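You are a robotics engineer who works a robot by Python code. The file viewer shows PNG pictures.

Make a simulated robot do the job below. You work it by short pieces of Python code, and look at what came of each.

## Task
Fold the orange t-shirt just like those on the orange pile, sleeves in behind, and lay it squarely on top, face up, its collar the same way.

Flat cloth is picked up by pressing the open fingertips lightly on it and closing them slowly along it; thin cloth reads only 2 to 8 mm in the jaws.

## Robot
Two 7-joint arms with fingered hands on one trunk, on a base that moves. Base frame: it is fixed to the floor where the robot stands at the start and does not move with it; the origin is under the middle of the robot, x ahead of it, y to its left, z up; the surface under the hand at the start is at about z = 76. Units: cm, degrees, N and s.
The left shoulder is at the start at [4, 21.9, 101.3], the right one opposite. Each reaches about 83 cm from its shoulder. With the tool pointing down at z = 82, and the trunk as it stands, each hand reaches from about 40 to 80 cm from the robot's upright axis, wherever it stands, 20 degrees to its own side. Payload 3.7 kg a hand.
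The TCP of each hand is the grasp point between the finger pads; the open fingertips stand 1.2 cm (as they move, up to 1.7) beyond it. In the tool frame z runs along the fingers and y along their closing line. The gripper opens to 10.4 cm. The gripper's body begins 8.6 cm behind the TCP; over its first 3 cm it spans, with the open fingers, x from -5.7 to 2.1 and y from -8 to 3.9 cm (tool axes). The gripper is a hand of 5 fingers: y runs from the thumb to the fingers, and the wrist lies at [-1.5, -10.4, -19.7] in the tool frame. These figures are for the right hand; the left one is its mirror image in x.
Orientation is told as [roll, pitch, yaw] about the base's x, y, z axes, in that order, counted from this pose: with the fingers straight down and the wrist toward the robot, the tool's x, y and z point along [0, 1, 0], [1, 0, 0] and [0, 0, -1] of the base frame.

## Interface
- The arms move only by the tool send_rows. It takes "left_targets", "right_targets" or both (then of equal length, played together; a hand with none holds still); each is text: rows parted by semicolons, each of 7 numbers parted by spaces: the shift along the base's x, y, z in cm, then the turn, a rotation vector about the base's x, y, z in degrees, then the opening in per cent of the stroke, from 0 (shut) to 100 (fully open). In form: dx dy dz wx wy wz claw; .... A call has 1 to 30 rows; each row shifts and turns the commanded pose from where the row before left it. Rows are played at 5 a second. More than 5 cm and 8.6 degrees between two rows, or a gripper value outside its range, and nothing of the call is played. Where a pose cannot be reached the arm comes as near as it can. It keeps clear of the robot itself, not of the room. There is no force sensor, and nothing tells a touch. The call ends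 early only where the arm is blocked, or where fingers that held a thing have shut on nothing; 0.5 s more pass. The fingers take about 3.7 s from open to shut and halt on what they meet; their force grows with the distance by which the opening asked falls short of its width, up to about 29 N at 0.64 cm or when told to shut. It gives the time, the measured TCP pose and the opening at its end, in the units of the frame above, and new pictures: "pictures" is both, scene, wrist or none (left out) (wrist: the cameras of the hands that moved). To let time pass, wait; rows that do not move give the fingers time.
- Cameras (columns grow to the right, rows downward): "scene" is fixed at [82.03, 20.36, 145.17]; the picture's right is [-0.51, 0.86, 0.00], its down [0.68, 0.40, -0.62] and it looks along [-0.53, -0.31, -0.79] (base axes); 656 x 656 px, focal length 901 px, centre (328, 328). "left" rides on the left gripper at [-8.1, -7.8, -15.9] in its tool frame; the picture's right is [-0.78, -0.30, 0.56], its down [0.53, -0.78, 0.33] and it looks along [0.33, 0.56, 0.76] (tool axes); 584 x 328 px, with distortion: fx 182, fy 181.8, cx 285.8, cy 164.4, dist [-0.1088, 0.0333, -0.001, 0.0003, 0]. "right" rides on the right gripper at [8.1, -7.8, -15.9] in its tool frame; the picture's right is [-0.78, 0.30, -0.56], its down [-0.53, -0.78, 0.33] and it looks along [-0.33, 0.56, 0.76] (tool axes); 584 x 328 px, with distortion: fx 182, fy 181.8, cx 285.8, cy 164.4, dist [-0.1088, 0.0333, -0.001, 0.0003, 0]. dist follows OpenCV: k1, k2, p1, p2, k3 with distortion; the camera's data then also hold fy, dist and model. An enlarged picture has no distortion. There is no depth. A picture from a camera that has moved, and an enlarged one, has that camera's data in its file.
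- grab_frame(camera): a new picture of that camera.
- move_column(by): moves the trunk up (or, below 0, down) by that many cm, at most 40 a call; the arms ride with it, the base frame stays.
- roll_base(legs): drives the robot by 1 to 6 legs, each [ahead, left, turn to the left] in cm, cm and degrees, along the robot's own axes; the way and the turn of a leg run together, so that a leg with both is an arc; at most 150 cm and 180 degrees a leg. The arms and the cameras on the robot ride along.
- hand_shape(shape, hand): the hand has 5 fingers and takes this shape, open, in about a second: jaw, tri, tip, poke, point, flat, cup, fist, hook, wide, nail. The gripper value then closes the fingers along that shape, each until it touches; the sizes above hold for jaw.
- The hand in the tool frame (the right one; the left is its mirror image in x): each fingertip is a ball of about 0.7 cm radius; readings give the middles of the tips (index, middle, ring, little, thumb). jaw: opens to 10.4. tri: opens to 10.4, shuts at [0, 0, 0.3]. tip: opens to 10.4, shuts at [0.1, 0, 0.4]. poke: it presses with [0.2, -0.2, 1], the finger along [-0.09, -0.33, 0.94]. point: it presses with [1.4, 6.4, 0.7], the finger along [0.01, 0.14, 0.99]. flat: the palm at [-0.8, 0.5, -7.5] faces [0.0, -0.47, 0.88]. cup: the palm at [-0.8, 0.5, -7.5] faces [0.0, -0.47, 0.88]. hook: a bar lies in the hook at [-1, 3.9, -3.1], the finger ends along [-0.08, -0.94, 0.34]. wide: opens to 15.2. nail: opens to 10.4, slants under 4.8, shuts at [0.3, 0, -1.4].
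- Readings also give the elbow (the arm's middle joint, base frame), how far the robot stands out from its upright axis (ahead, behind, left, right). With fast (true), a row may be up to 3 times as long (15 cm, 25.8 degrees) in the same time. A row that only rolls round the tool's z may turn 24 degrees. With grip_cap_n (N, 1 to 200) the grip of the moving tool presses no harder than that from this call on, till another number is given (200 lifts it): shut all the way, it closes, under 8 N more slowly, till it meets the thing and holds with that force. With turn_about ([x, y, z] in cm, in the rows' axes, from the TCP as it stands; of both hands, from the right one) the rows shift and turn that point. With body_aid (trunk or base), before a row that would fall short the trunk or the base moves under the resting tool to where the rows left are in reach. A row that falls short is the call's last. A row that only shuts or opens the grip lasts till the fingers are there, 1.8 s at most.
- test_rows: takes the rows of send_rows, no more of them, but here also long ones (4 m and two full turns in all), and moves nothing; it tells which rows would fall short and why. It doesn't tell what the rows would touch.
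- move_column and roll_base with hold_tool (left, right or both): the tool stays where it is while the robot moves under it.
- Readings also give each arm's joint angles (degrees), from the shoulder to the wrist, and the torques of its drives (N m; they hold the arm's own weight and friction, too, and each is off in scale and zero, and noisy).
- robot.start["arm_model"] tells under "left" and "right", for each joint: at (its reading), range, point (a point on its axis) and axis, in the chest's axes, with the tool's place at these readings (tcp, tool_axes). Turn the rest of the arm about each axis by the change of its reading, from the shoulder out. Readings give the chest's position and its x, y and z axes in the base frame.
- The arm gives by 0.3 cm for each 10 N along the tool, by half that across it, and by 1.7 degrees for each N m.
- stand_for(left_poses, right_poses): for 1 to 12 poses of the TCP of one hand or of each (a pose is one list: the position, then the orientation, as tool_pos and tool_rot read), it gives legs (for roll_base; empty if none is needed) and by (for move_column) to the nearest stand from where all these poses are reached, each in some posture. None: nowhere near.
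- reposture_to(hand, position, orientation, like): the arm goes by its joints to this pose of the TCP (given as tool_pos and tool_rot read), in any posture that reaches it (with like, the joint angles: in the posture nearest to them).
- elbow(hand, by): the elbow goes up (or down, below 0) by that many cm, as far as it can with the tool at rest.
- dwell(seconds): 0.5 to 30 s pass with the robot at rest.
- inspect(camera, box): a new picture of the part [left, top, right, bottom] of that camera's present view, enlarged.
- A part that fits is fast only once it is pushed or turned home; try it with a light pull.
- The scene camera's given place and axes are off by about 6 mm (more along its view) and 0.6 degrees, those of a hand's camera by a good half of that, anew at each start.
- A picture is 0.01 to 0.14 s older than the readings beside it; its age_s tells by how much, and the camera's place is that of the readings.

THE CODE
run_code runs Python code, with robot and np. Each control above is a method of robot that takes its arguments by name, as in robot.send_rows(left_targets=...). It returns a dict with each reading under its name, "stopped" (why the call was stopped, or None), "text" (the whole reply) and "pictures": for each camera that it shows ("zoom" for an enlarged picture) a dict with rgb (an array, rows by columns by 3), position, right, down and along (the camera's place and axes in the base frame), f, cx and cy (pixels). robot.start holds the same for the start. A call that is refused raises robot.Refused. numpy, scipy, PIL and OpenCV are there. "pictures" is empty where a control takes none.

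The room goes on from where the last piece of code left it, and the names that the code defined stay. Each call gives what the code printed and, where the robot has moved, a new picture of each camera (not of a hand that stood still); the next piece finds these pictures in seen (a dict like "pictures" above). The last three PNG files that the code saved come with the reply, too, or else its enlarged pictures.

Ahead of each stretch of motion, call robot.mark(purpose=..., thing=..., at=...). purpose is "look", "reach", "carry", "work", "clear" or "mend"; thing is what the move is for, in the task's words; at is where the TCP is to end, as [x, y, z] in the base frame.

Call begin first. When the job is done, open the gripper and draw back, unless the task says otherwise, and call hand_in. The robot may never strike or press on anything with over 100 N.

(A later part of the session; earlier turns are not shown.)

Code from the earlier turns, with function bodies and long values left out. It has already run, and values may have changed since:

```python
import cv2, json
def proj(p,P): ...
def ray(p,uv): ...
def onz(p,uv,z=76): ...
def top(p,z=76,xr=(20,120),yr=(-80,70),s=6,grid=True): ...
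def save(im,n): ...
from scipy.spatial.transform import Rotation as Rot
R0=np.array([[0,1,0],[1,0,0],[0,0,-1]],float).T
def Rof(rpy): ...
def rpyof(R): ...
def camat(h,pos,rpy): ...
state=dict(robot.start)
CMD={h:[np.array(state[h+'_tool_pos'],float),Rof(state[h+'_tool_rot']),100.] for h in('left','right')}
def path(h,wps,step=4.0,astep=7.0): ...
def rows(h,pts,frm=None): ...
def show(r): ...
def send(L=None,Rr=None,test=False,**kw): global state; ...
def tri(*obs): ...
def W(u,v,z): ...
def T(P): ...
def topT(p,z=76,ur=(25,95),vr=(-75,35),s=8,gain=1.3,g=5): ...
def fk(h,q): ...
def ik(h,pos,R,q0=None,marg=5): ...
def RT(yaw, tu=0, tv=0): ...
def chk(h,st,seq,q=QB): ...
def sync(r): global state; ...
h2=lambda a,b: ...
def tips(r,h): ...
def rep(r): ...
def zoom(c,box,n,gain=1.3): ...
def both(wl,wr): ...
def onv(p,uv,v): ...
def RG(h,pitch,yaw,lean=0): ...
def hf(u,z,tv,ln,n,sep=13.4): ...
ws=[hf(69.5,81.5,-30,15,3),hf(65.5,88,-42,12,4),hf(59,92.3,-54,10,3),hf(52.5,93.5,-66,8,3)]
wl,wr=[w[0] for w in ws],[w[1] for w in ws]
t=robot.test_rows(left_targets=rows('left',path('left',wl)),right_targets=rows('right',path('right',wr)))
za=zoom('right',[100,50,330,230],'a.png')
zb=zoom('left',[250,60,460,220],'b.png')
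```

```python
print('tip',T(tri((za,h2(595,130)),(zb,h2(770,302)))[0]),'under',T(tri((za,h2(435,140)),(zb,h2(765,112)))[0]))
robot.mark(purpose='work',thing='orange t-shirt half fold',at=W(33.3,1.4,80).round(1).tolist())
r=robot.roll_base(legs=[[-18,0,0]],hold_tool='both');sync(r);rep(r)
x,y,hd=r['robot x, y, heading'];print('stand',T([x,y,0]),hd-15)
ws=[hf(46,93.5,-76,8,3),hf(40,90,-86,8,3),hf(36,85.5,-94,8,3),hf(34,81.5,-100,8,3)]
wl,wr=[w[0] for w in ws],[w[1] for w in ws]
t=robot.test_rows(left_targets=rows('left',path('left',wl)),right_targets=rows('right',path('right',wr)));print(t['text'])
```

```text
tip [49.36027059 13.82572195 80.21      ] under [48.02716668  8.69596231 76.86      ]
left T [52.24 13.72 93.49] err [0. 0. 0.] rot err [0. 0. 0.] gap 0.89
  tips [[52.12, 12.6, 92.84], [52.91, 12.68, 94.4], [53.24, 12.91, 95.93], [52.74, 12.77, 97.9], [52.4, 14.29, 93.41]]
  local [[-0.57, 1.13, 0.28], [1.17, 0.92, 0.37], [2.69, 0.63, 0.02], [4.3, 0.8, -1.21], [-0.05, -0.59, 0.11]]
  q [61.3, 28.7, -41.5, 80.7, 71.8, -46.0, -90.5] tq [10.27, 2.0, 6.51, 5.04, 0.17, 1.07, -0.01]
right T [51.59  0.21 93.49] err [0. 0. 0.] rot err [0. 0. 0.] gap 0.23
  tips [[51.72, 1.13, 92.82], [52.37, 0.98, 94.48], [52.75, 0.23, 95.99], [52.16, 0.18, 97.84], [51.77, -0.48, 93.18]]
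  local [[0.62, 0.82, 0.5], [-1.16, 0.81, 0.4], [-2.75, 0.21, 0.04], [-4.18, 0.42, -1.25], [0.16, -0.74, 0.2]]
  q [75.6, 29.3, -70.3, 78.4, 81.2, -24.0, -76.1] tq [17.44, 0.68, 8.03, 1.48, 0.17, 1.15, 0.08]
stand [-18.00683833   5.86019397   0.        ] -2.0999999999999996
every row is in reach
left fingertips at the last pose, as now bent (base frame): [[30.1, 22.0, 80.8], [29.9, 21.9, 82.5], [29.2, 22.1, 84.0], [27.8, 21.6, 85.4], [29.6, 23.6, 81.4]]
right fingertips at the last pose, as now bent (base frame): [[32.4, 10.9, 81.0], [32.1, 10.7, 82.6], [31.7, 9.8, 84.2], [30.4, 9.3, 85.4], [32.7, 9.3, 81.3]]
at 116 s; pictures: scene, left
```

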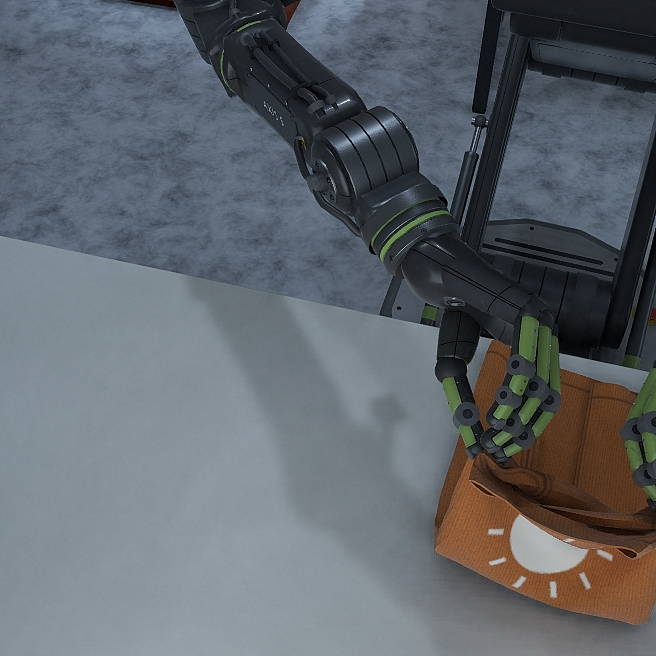

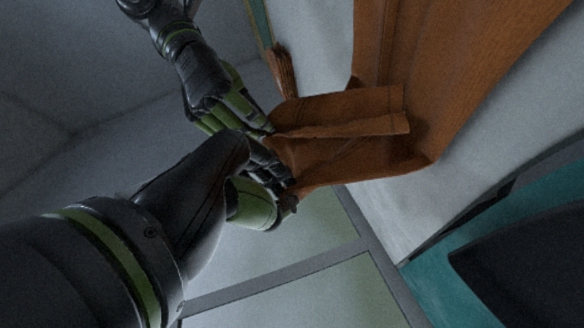

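```python
ws=[hf(46,94.5,-76,8,3),hf(40,91,-86,8,3),hf(36.2,86,-94,8,3),hf(34.6,82,-100,8,3)]
wl,wr=[w[0] for w in ws],[w[1] for w in ws]
r=send(*both(wl,wr),pictures='both');rep(r)
za=zoom('right',[120,60,350,260],'a.png');zb=zoom('left',[230,60,460,260],'b.png')
save(topT(r['pictures']['scene'],z=78,ur=(22,62),vr=(-10,22),s=20),'c.png')
```

```text
t 119.4 | stopped None | left_tool_pos [30.21, 23.17, 82.0] | left_tool_rot [99.7, 5.4, -82.3] | left_finger_gap 0.89 | right_tool_pos [32.82, 9.99, 81.99] | right_tool_rot [-99.9, -2.7, 113.7] | right_finger_gap 0.23 | 
left T [35.18 14.56 82.  ] err [ 0.18 -0.01  0.  ] rot err [ 0.   0.3 -0.1] gap 0.89
  tips [[35.41, 13.45, 81.38], [35.21, 13.52, 83.12], [34.64, 13.75, 84.58], [33.13, 13.64, 85.94], [35.37, 15.13, 82.02]]
  local [[-0.57, 1.13, 0.28], [1.17, 0.92, 0.37], [2.69, 0.63, 0.02], [4.3, 0.8, -1.21], [-0.05, -0.59, 0.11]]
  q [14.2, 41.7, -38.6, 111.8, 32.1, 0.3, -91.1] tq [5.4, 3.71, 5.06, 6.53, 0.08, 1.15, 0.0]
right T [34.29  1.16 81.99] err [ 0.09 -0.02 -0.01] rot err [0.1 0.1 0.1] gap 0.23
  tips [[34.75, 2.08, 81.5], [34.37, 1.93, 83.24], [33.85, 1.17, 84.71], [32.32, 1.09, 85.91], [34.62, 0.46, 81.83]]
  local [[0.62, 0.82, 0.5], [-1.16, 0.81, 0.4], [-2.75, 0.21, 0.04], [-4.18, 0.42, -1.25], [0.16, -0.74, 0.2]]
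  q [17.6, 30.8, -44.0, 106.8, 3.4, 3.0, -62.7] tq [9.48, 2.51, 4.31, 5.4, 0.18, 1.08, 0.15]
at 120 s; pictures: scene, right, left, a.png, b.png, c.png
```

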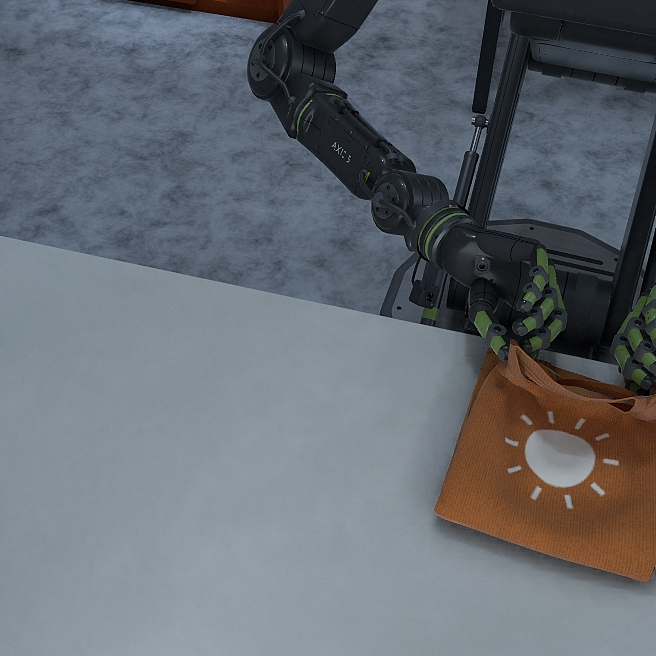

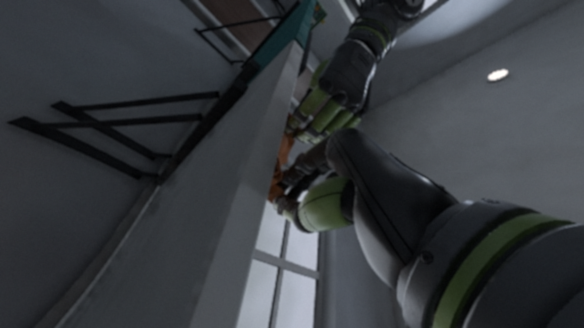

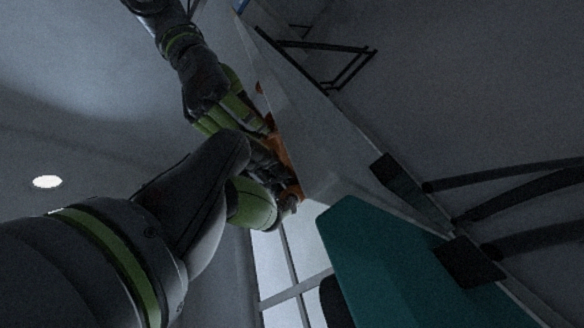

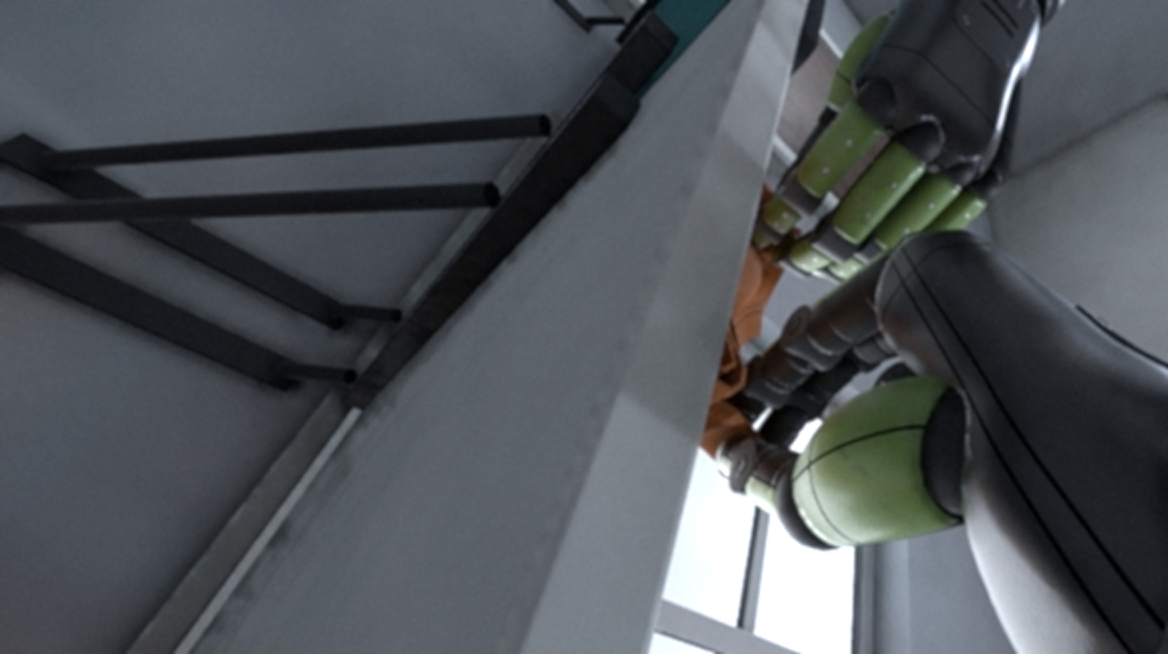

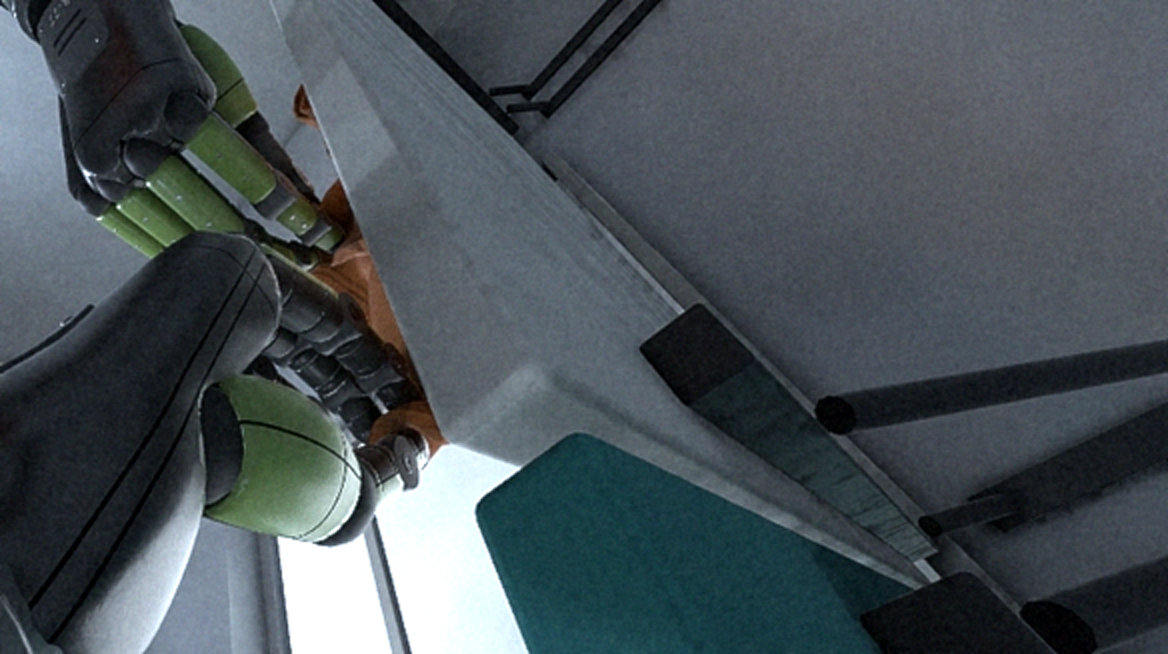

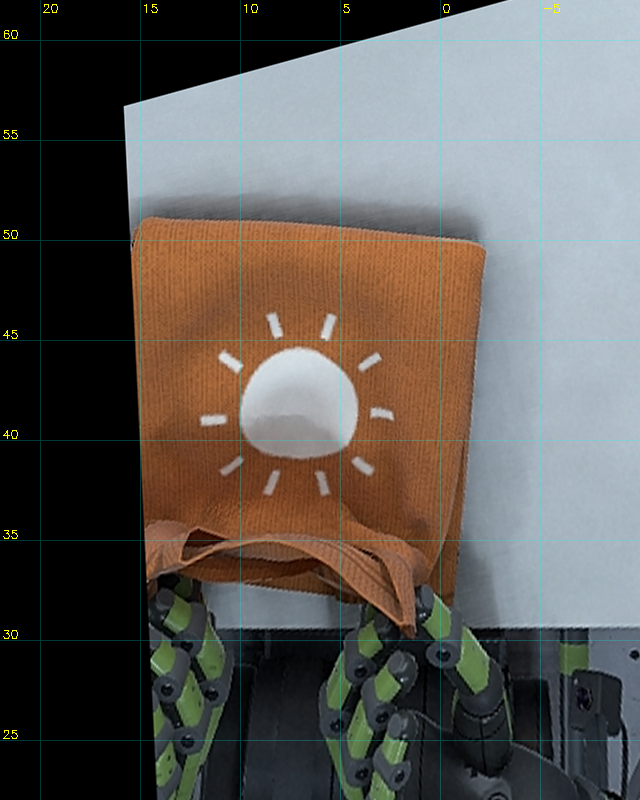

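```python
ws=[hf(33.8,84,-113,8,3),hf(33.0,85.5,-134,8,4)]
wl,wr=[w[0] for w in ws],[w[1] for w in ws]
def hull(h,p,R):
    s=1 if h=='right' else -1
    pts={'cam':(8.1,-7.8,-15.9),'b1':(2.4,3.9,-8.6),'b2':(2.4,-8,-8.6),'b3':(2.4,5,-4),'b4':(2.4,-5,-4),'wrist':(-1.5,-10.4,-19.7)}
    return {k:T(p+R@(np.array(v)*[s,1,1])).round(1).tolist() for k,v in pts.items()}
for h,w in(('left',wl),('right',wr)):
    for x in w: print(h,hull(h,x[0],x[1]))
t=robot.test_rows(left_targets=rows('left',path('left',wl)),right_targets=rows('right',path('right',wr)));print(t['text'])
print(state['left_elbow'],state['right_elbow'])
zc=zoom('scene',[480,310,656,486],'c.png')
```

```text
left {'cam': [23.7, 25.1, 71.4], 'b1': [26.9, 12.1, 78.0], 'b2': [28.1, 23.9, 79.4], 'b3': [31.0, 10.4, 79.7], 'b4': [32.0, 20.3, 80.8], 'wrist': [16.7, 27.5, 79.0]}
left {'cam': [28.1, 25.2, 69.9], 'b1': [28.8, 12.2, 77.3], 'b2': [29.4, 23.9, 79.1], 'b3': [32.0, 10.5, 80.3], 'b4': [32.5, 20.3, 81.8], 'wrist': [18.9, 27.6, 74.5]}
right {'cam': [23.2, -8.1, 70.3], 'b1': [25.9, 4.0, 78.5], 'b2': [27.7, -7.7, 78.4], 'b3': [29.9, 5.8, 80.3], 'b4': [31.4, -4.1, 80.2], 'wrist': [16.5, -11.9, 77.7]}
right {'cam': [28.0, -8.1, 69.1], 'b1': [27.5, 4.1, 77.7], 'b2': [29.3, -7.7, 78.2], 'b3': [30.7, 5.8, 80.8], 'b4': [32.1, -4.1, 81.2], 'wrist': [19.1, -11.8, 73.5]}
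every row is in reach
left fingertips at the last pose, as now bent (base frame): [[29.5, 21.9, 85.1], [28.4, 21.6, 86.4], [27.0, 21.6, 87.3], [25.1, 20.9, 87.6], [28.7, 23.4, 85.6]]
right fingertips at the last pose, as now bent (base frame): [[31.6, 10.7, 85.4], [30.5, 10.3, 86.5], [29.4, 9.2, 87.5], [27.6, 8.6, 87.7], [31.7, 9.1, 85.6]]
[-16.8, 44.59, 80.62] [2.99, -32.0, 77.8]
at 120 s; pictures: scene, c.png
```

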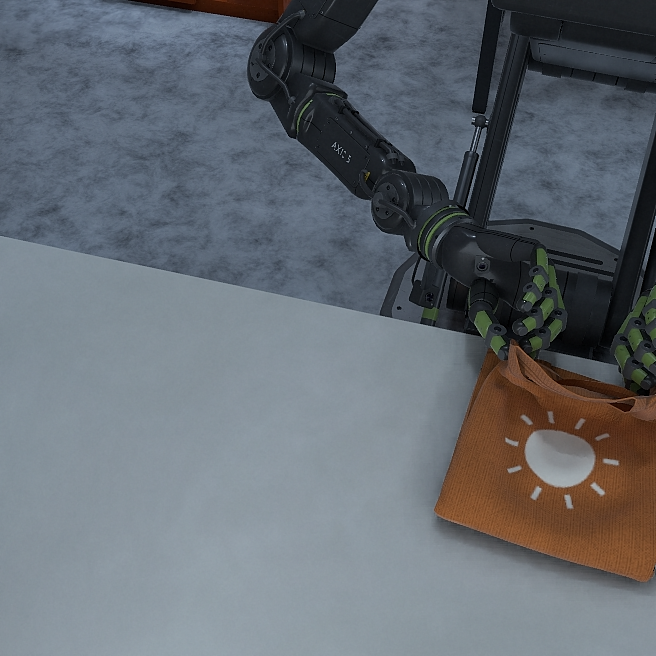

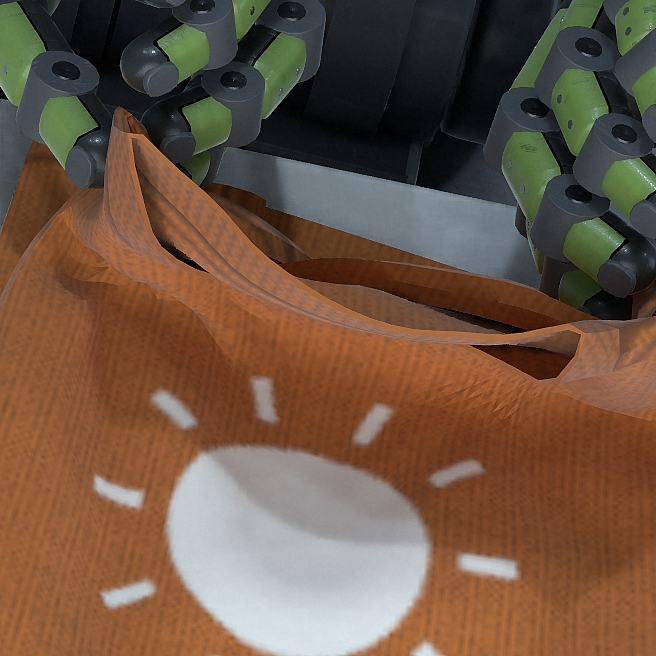

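```python
ws=[hf(32.9,84,-120,8,5,sep=13.8)]
wl,wr=[w[0] for w in ws],[w[1] for w in ws]
for h,w in(('left',wl),('right',wr)):
    for x in w: print(h,hull(h,x[0],x[1]))
robot.mark(purpose='work',thing='orange t-shirt half fold',at=wr[0][0].round(1).tolist())
r=send(*both(wl,wr),pictures='both');rep(r)
zc=zoom('scene',[460,290,656,486],'c.png')
save(topT(r['pictures']['scene'],z=78,ur=(22,62),vr=(-10,22),s=20),'b.png')
```

```text
left {'cam': [24.4, 25.4, 70.2], 'b1': [26.8, 12.4, 77.2], 'b2': [27.8, 24.1, 78.7], 'b3': [30.7, 10.7, 79.3], 'b4': [31.5, 20.5, 80.6], 'wrist': [16.5, 27.8, 76.9]}
right {'cam': [24.0, -8.3, 69.2], 'b1': [25.7, 3.9, 77.6], 'b2': [27.5, -7.9, 77.7], 'b3': [29.5, 5.6, 79.9], 'b4': [31.0, -4.2, 80.0], 'wrist': [16.5, -12.0, 75.6]}
t 121.0 | stopped None | left_tool_pos [28.57, 23.0, 84.06] | left_tool_rot [119.8, 7.4, -79.8] | left_finger_gap 0.89 | right_tool_pos [31.2, 9.45, 83.96] | right_tool_rot [-119.7, 0.5, 113.8] | right_finger_gap 0.23 | 
left T [33.55 14.82 84.06] err [ 0.25 -0.06  0.06] rot err [-0.1  0.1  0.2] gap 0.89
  tips [[33.98, 13.71, 83.56], [33.2, 13.78, 85.13], [32.16, 14.01, 86.3], [30.27, 13.9, 87.06], [33.72, 15.39, 84.15]]
  local [[-0.57, 1.13, 0.28], [1.17, 0.92, 0.37], [2.69, 0.63, 0.02], [4.3, 0.8, -1.21], [-0.05, -0.59, 0.11]]
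  q [12.2, 40.4, -40.9, 105.8, 26.2, 21.4, -102.4] tq [5.15, 4.56, 4.86, 6.6, 0.17, 1.16, -0.08]
right T [32.58  1.05 83.96] err [ 0.08 -0.03 -0.04] rot err [ 0.  -0.  -0.1] gap 0.23
  tips [[33.19, 1.97, 83.66], [32.23, 1.83, 85.16], [31.24, 1.08, 86.37], [29.39, 1.01, 86.97], [32.95, 0.36, 83.93]]
  local [[0.62, 0.82, 0.5], [-1.16, 0.81, 0.4], [-2.75, 0.21, 0.04], [-4.18, 0.42, -1.25], [0.16, -0.74, 0.2]]
  q [11.8, 25.1, -38.3, 100.0, -5.1, 23.5, -74.2] tq [7.96, 1.04, 3.78, 5.73, 0.29, 0.99, 0.02]
at 121 s; pictures: scene, right, left, c.png, b.png
```

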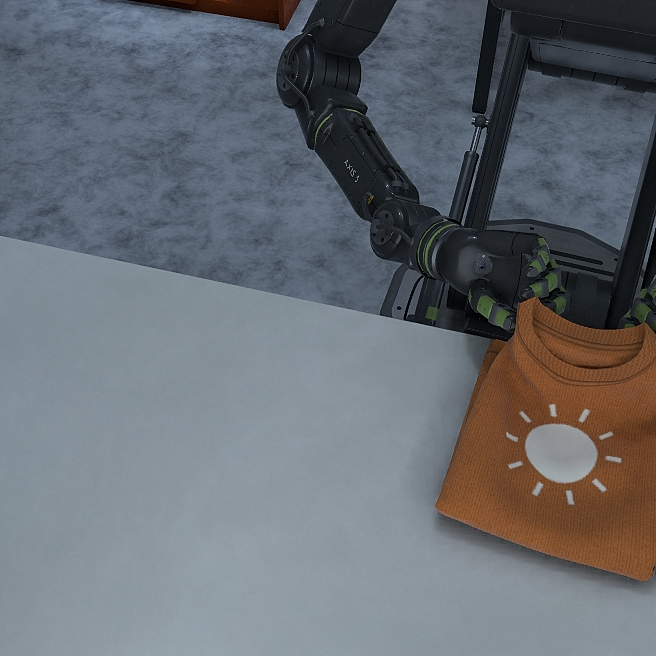

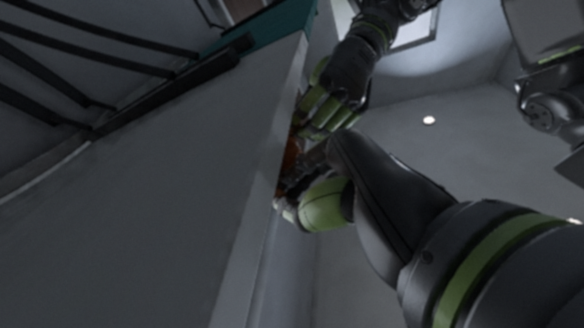

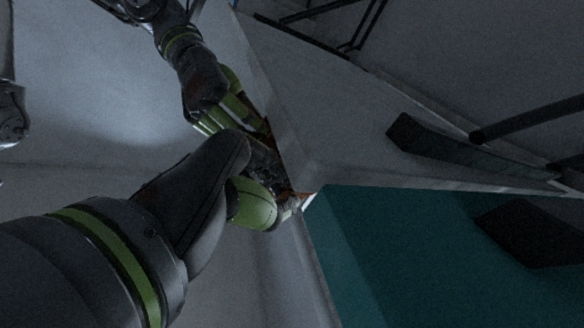

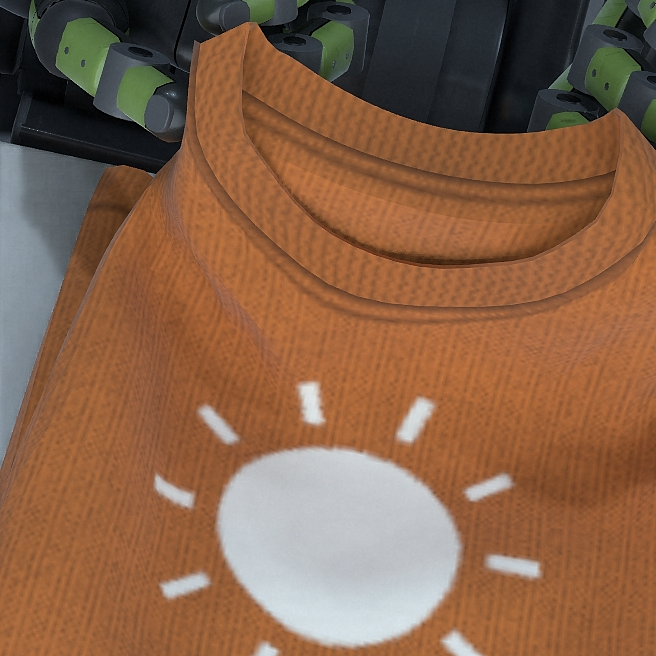

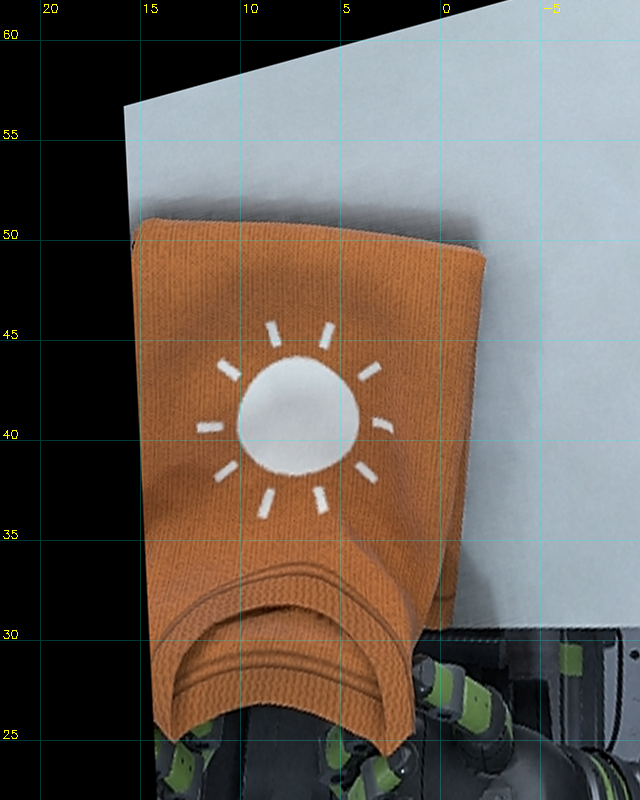

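```python
robot.mark(purpose='clear',thing='orange t-shirt',at=W(22,-2,85).round(1).tolist())
wl=[(W(33.2,15.9,83.5),RT(-94,-8,-118),24,5),(W(29.5,16.6,82.5),RT(-94,-8,-112),26,3),(W(23,18,84),RT(-94,-8,-95),35,3)]
wr=[(W(32.4,0.1,83.5),RT(86,8,-118),24,5),(W(28.7,-0.3,82.5),RT(86,8,-112),26,3),(W(22.2,-1.5,84),RT(86,8,-95),35,3)]
t=robot.test_rows(left_targets=rows('left',path('left',wl)),right_targets=rows('right',path('right',wr)));print(t['text'])
if 'every row' in t['text']:
    r=send(*both(wl,wr),pictures='both');rep(r)
    zc=zoom('scene',[400,320,656,600],'c.png')
    save(topT(r['pictures']['scene'],z=78,ur=(22,62),vr=(-10,22),s=20),'b.png')
```

```text
every row is in reach
left fingertips at the last pose, as now bent (base frame): [[18.3, 22.3, 83.3], [18.2, 22.3, 85.0], [17.7, 22.5, 86.6], [16.4, 22.0, 88.1], [17.8, 23.9, 83.9]]
right fingertips at the last pose, as now bent (base frame): [[22.1, 5.2, 83.5], [21.9, 5.0, 85.1], [21.7, 4.2, 86.8], [20.4, 3.8, 88.1], [22.4, 3.7, 83.8]]
t 125.0 | stopped None | left_tool_pos [17.66, 23.3, 84.08] | left_tool_rot [95.1, 4.7, -82.7] | left_finger_gap 3.41 | right_tool_pos [21.94, 4.27, 83.94] | right_tool_rot [-94.8, -3.4, 113.4] | right_finger_gap 3.62 | 
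left T [23.09 17.94 84.08] err [ 0.09 -0.06  0.08] rot err [ 0.  -0.1 -0.1] gap 3.41
  tips [[23.17, 15.45, 83.36], [23.08, 15.38, 85.04], [22.46, 15.16, 86.63], [21.19, 15.1, 88.07], [23.74, 20.43, 84.36]]
  local [[-0.55, 2.5, 0.37], [1.13, 2.45, 0.44], [2.78, 2.62, 0.0], [4.34, 2.73, -1.12], [0.04, -2.57, 0.32]]
  q [-16.9, 47.6, -17.4, 136.3, 36.5, -6.2, -96.9] tq [1.78, 4.92, 3.73, 7.1, 0.06, 1.16, -0.04]
right T [22.3  -1.55 83.94] err [ 0.1  -0.05 -0.06] rot err [0.  0.2 0.1] gap 3.62
  tips [[22.43, 1.06, 83.48], [22.28, 0.92, 85.21], [21.67, 0.89, 86.89], [20.39, 0.63, 88.22], [22.93, -4.06, 83.79]]
  local [[0.65, 2.53, 0.46], [-1.09, 2.52, 0.44], [-2.81, 2.68, -0.03], [-4.24, 2.69, -1.22], [0.02, -2.58, 0.26]]
  q [-4.5, 40.0, -34.5, 132.8, 2.7, -6.6, -63.8] tq [4.89, 3.37, 3.67, 5.42, -0.03, 0.96, 0.03]
at 125 s; pictures: scene, right, left, c.png, b.png
```

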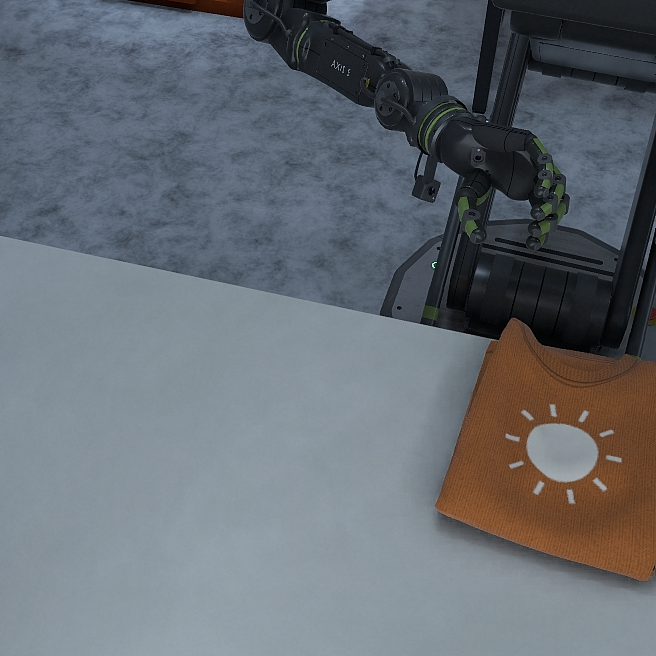

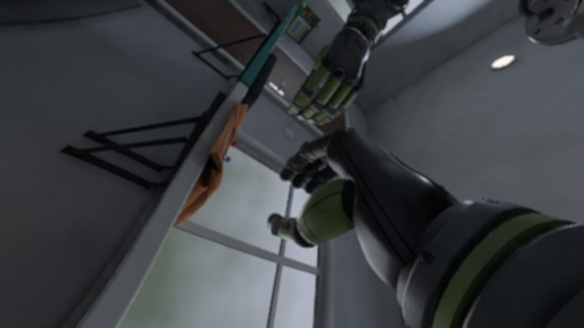

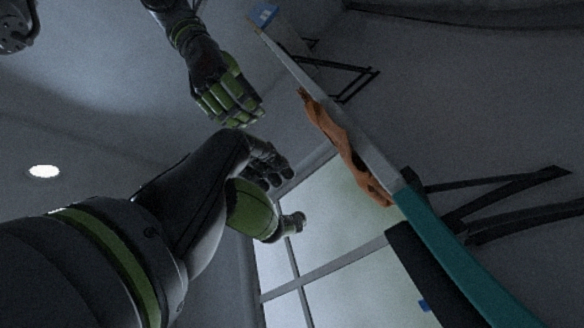

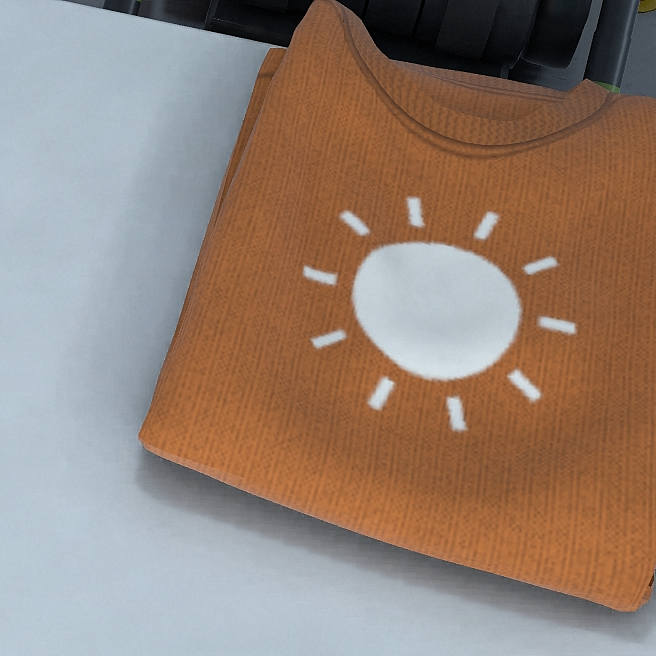

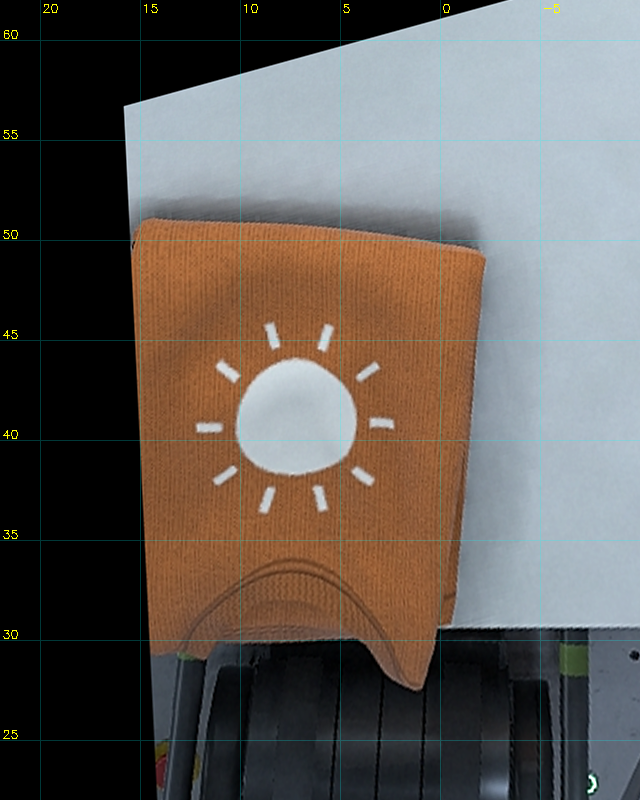

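```python
za=zoom('right',[150,90,290,240],'a.png',gain=2);zb=zoom('left',[280,75,420,220],'b.png',gain=2)
print(T(za['position']),T(zb['position']))
```

```text
[  8.39504325 -10.97682326  74.08      ] [ 9.26346525 28.38979767 75.19      ]
at 125 s; pictures: a.png, b.png
```

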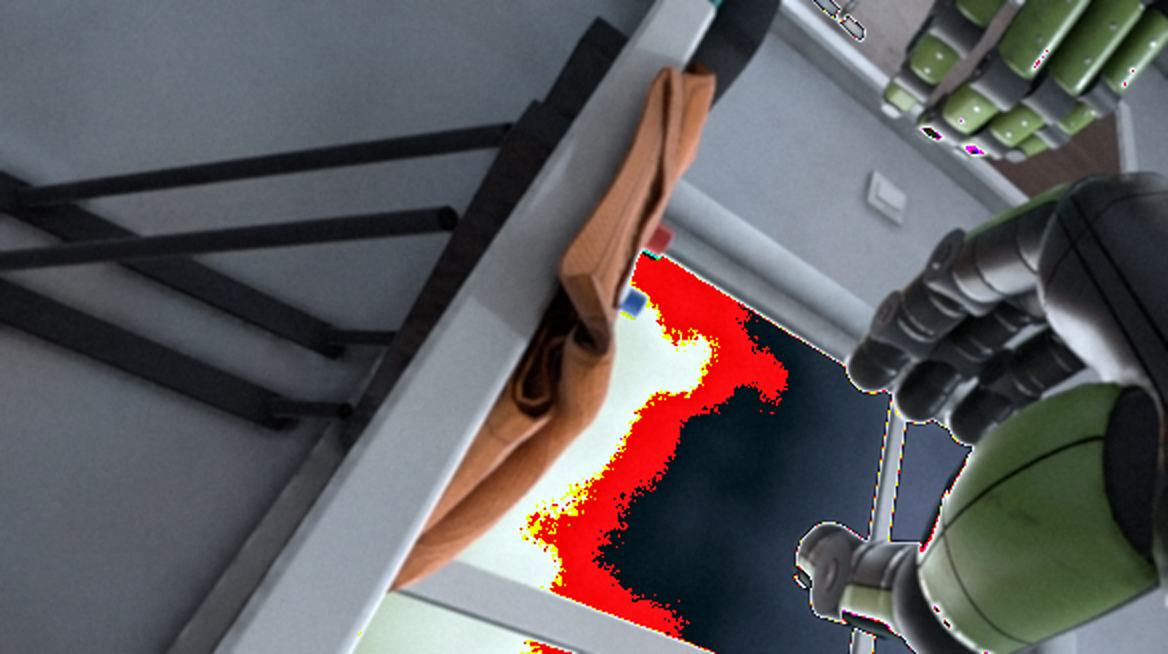

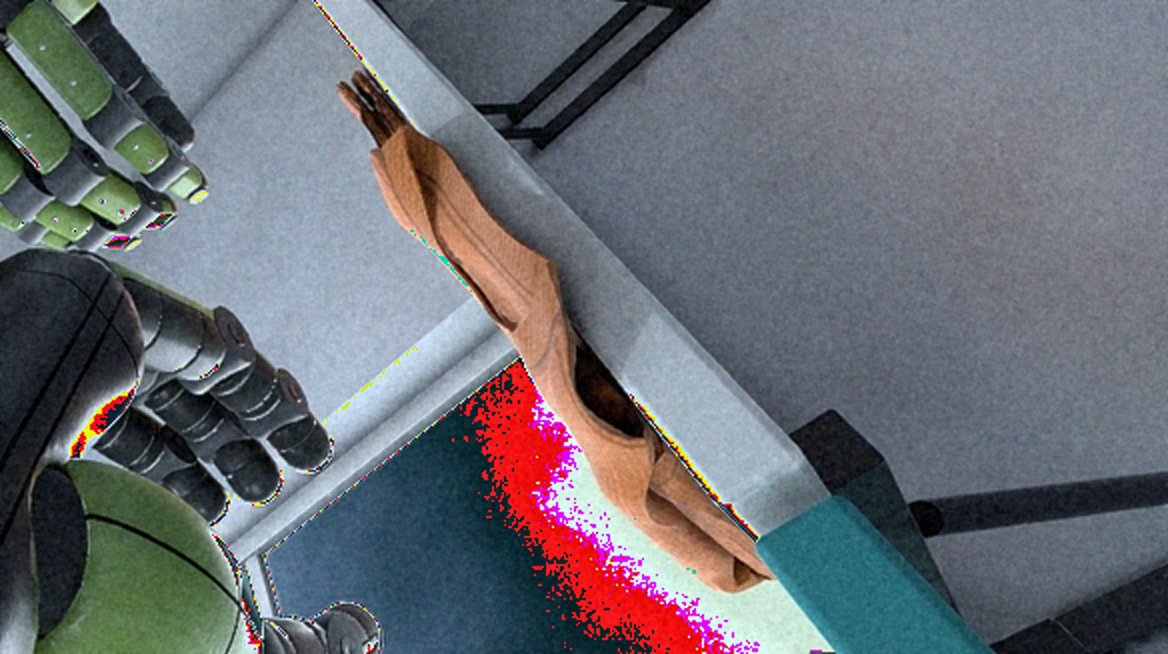

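```python
def zoom(c,box,n,gain=1.3):
    z=robot.inspect(camera=c,box=box)['pictures']['zoom'];f=2 if c!='scene' else 1
    save(cv2.resize(np.clip(z['rgb']*float(gain),0,255).astype(np.uint8),None,fx=f,fy=f,interpolation=cv2.INTER_CUBIC),n);return z
def RG(h,pitch,yaw,lean=0,ax=0):
    s=1 if h=='right' else -1
    return Rot.from_euler('z',15+ax+s*yaw,degrees=True).as_matrix()@Rot.from_euler('yx',[pitch,s*lean],degrees=True).as_matrix()@R0
wl=[(W(28,16.5,89),RG('left',-45,58),15,7),(W(37,13.8,84),RG('left',-18,45),6,6)]
wr=[(W(27,-0.5,89),RG('right',-45,58),15,7),(W(35.8,2.0,84),RG('right',-18,45),6,6)]
Lp,Rp=both(wl,wr);print(len(Lp),len(Rp))
for i in range(0,len(Lp),2): print(hull('left',*Lp[i][:2])['cam'],hull('right',*Rp[min(i,len(Rp)-1)][:2])['cam'],hull('left',*Lp[i][:2])['b3'],hull('right',*Rp[min(i,len(Rp)-1)][:2])['b3'])
t=send(Lp,Rp,test=True)
```

```text
20 20
[8.7, 27.9, 76.3] [7.8, -10.4, 75.3] [18.7, 13.5, 82.0] [17.8, 3.2, 82.6]
[8.1, 26.8, 78.8] [7.1, -9.6, 78.0] [19.0, 13.1, 84.3] [18.2, 3.4, 84.9]
[7.8, 26.0, 81.6] [6.8, -9.1, 81.0] [19.7, 13.0, 86.6] [18.9, 3.3, 87.1]
[8.0, 25.6, 84.6] [6.9, -8.9, 84.2] [20.7, 13.0, 88.9] [19.9, 3.1, 89.3]
[8.7, 25.4, 87.6] [7.6, -9.0, 87.4] [22.0, 13.3, 91.1] [21.2, 2.8, 91.3]
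[9.8, 25.6, 90.6] [8.7, -9.4, 90.5] [23.6, 13.7, 93.0] [22.7, 2.3, 93.1]
[11.3, 26.1, 93.4] [10.3, -10.0, 93.4] [25.4, 14.3, 94.7] [24.4, 1.7, 94.7]
[13.7, 25.0, 95.2] [12.7, -9.0, 95.2] [28.2, 13.7, 94.5] [27.2, 2.2, 94.5]
[16.9, 21.9, 96.1] [15.8, -6.0, 96.1] [32.0, 12.0, 92.6] [30.9, 3.9, 92.6]
[20.6, 18.5, 96.6] [19.4, -2.7, 96.6] [35.9, 10.4, 90.5] [34.7, 5.5, 90.5]
every row is in reach
left fingertips at the last pose, as now bent (base frame): [[34.2, 21.1, 84.4], [35.1, 22.7, 84.4], [35.9, 24.1, 84.8], [36.4, 25.5, 86.0], [30.3, 24.1, 82.9]]
right fingertips at the last pose, as now bent (base frame): [[34.9, 13.6, 84.4], [36.3, 12.8, 84.4], [37.8, 11.9, 84.8], [39.0, 10.9, 86.0], [32.9, 9.1, 82.9]]
at 125 s; pictures: scene
```

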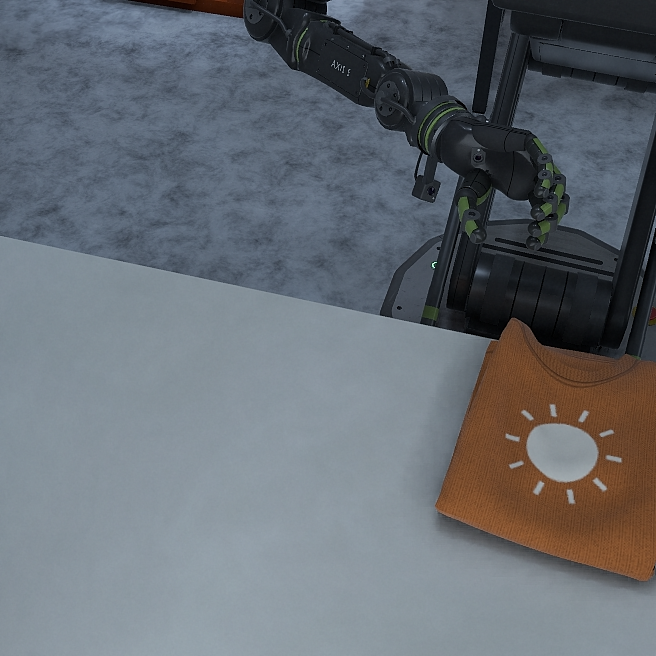

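```python
robot.mark(purpose='reach',thing='folded orange t-shirt',at=W(35.8,2,78).round(1).tolist())
r=send(Lp,Rp,pictures='both');rep(r)
P=r['pictures']
save(np.hstack([topT(P['left'],z=78.5,ur=(22,57),vr=(-8,22),s=20),topT(P['right'],z=78.5,ur=(22,57),vr=(-8,22),s=20)]),'b.png')
za=zoom('right',[130,90,340,300],'a.png');zb=zoom('left',[240,90,450,300],'c.png')
```

```text
t 130.2 | stopped None | left_tool_pos [32.35, 22.92, 83.97] | left_tool_rot [0.1, -18.0, -29.8] | left_finger_gap 0.82 | right_tool_pos [34.21, 11.15, 83.94] | right_tool_rot [0.0, -18.0, 60.2] | right_finger_gap 0.71 | 
left T [37.18 13.77 83.97] err [ 0.18 -0.03 -0.03] rot err [ 0.1 -0.   0.2] gap 0.82
  tips [[37.51, 12.52, 83.89], [38.74, 13.76, 83.86], [39.85, 14.97, 84.3], [40.81, 16.16, 85.49], [36.56, 14.38, 83.33]]
  local [[-0.65, 1.03, 0.42], [1.09, 1.02, 0.45], [2.74, 1.1, 0.01], [4.26, 1.32, -1.16], [0.0, -1.03, 0.34]]
  q [41.7, 30.7, -29.4, 106.2, 53.5, -68.7, -1.3] tq [8.14, 2.69, 5.91, 5.24, 0.12, 1.04, -0.14]
right T [35.93  1.92 83.94] err [ 0.13 -0.08 -0.06] rot err [ 0.  -0.   0.2] gap 0.71
  tips [[36.28, 3.18, 83.9], [37.47, 1.93, 83.91], [38.61, 0.68, 84.28], [39.57, -0.54, 85.58], [35.27, 1.26, 83.31]]
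  local [[0.64, 1.08, 0.39], [-1.08, 1.03, 0.37], [-2.77, 1.07, -0.01], [-4.31, 1.29, -1.31], [0.0, -1.08, 0.31]]
  q [49.2, 25.6, -42.5, 103.8, 50.8, -64.9, 5.5] tq [13.68, 1.26, 6.06, 3.4, 0.02, 1.05, 0.0]
at 130 s; pictures: scene, right, left, b.png, a.png, c.png
```

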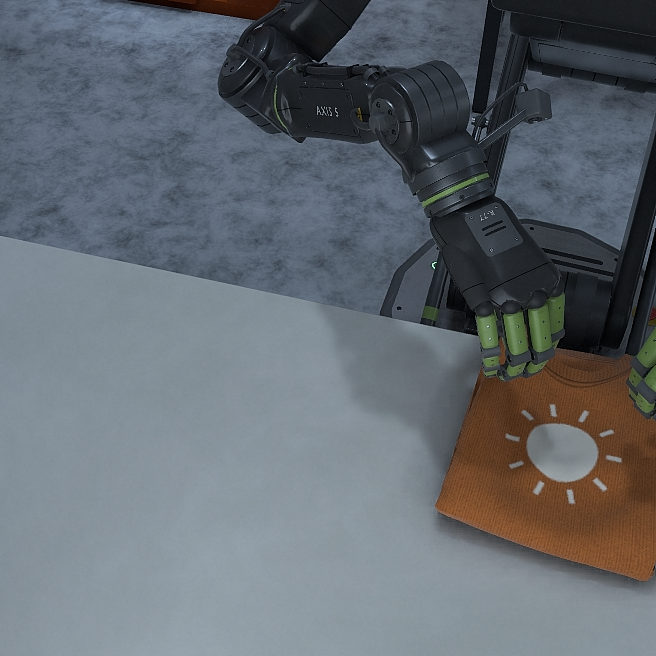

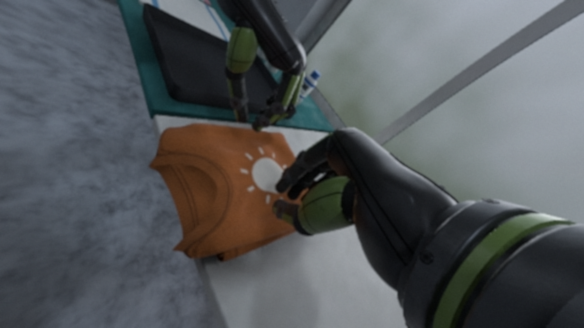

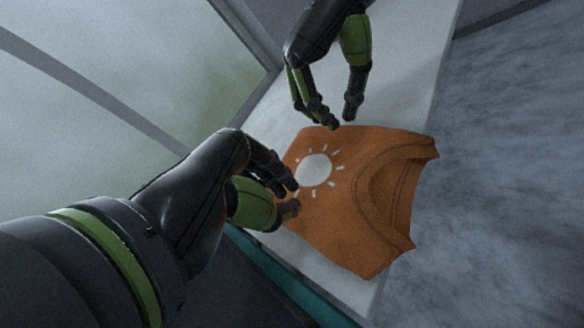

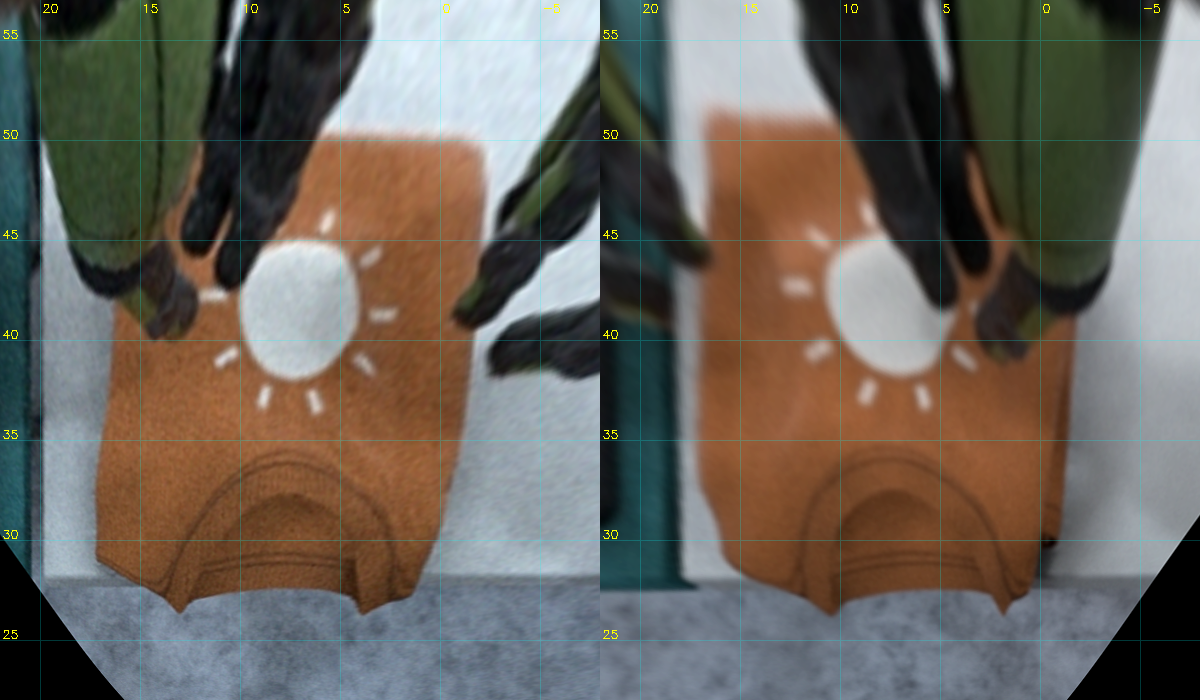

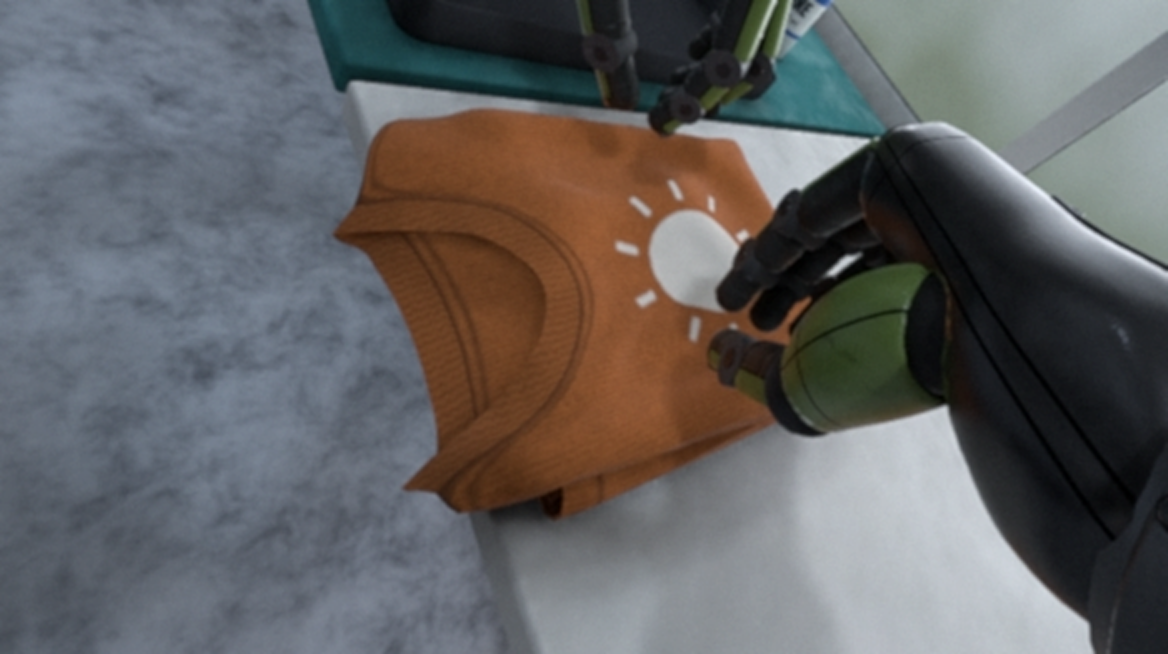

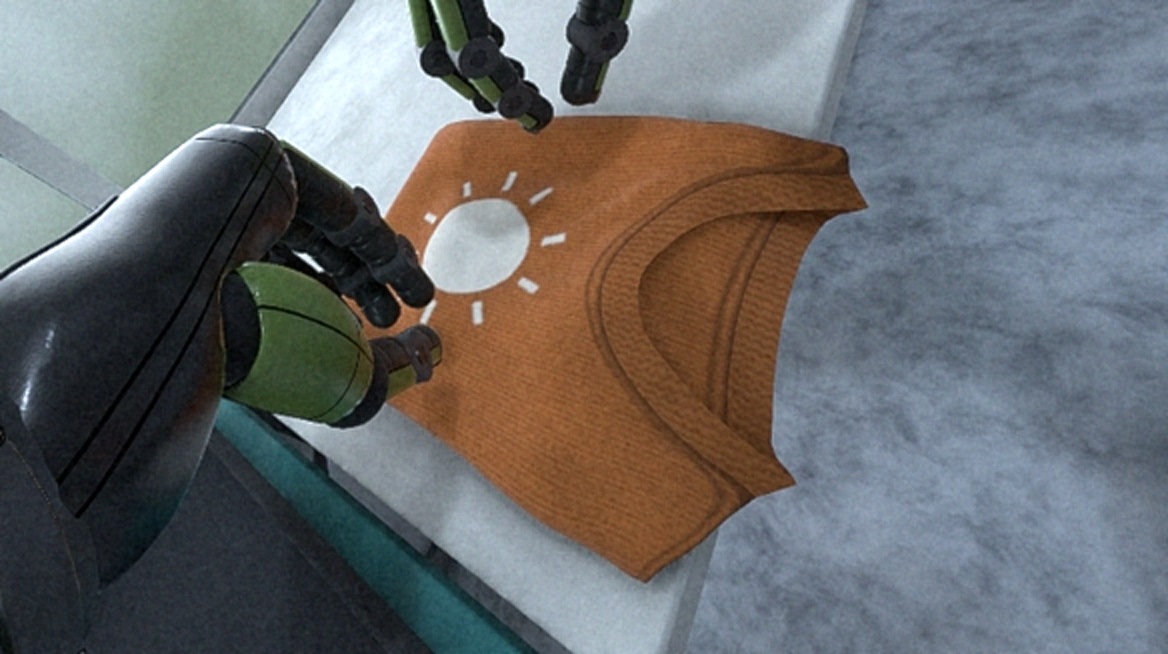

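```python
robot.mark(purpose='work',thing='folded orange t-shirt',at=W(31,2,78.2).round(1).tolist())
wl=[(W(37,13.8,79.5),None,4,3),(W(37,13.8,78.1),None,4,2),(None,None,4,1)]
wr=[(W(35.9,2.0,79.5),None,4,3),(W(35.9,2.0,78.1),None,4,2),(None,None,4,1)]
r=send(*both(wl,wr));rep(r)
e=[T(np.array(r[h+'_tool_pos'])-CMD[h][0])[2] for h in('left','right')];print(e)
if min(e)>0.1 and max(e)<0.9:
    r=send(*both([(W(34.5,13.8,78.1),None,4,4)],[(W(33.8,2.0,78.1),None,4,4)]),pictures='both');rep(r)
    save(topT(r['pictures']['scene'],z=78,ur=(22,62),vr=(-10,22),s=20),'b.png')
```

```text
t 131.9 | stopped None | left_tool_pos [32.34, 22.94, 78.18] | left_tool_rot [0.2, -18.0, -29.8] | left_finger_gap 0.36 | right_tool_pos [34.32, 11.24, 78.4] | right_tool_rot [-0.1, -18.3, 60.2] | right_finger_gap 0.49 | 
left T [37.18 13.79 78.18] err [ 0.18 -0.01  0.08] rot err [ 0.2 -0.1  0.3] gap 0.36
  tips [[37.33, 12.79, 78.16], [38.37, 14.08, 78.16], [39.44, 15.46, 78.22], [40.36, 16.63, 79.58], [37.06, 14.0, 77.9]]
  local [[-0.6, 0.77, 0.27], [1.05, 0.61, 0.22], [2.78, 0.42, 0.1], [4.27, 0.68, -1.24], [0.07, -0.31, 0.19]]
  q [35.2, 30.7, -30.8, 103.4, 51.3, -61.1, -5.4] tq [7.27, 2.66, 4.57, 4.41, 0.03, 0.51, -0.18]
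right T [36.06  1.97 78.4 ] err [ 0.16 -0.03  0.3 ] rot err [ 0.2 -0.2  0.2] gap 0.49
  tips [[36.35, 3.04, 78.33], [37.4, 1.89, 78.32], [38.71, 0.67, 78.75], [39.69, -0.54, 79.86], [35.69, 1.59, 77.97]]
  local [[0.54, 0.89, 0.37], [-1.01, 0.82, 0.36], [-2.8, 1.01, -0.03], [-4.35, 1.19, -1.14], [-0.01, -0.64, 0.24]]
  q [43.3, 25.8, -44.3, 101.0, 47.9, -57.7, 2.3] tq [11.15, 1.67, 3.71, 2.47, 0.03, -0.08, -0.03]
[np.float64(0.0800000000000125), np.float64(0.30000000000001137)]
at 132 s; pictures: scene, right, left
```

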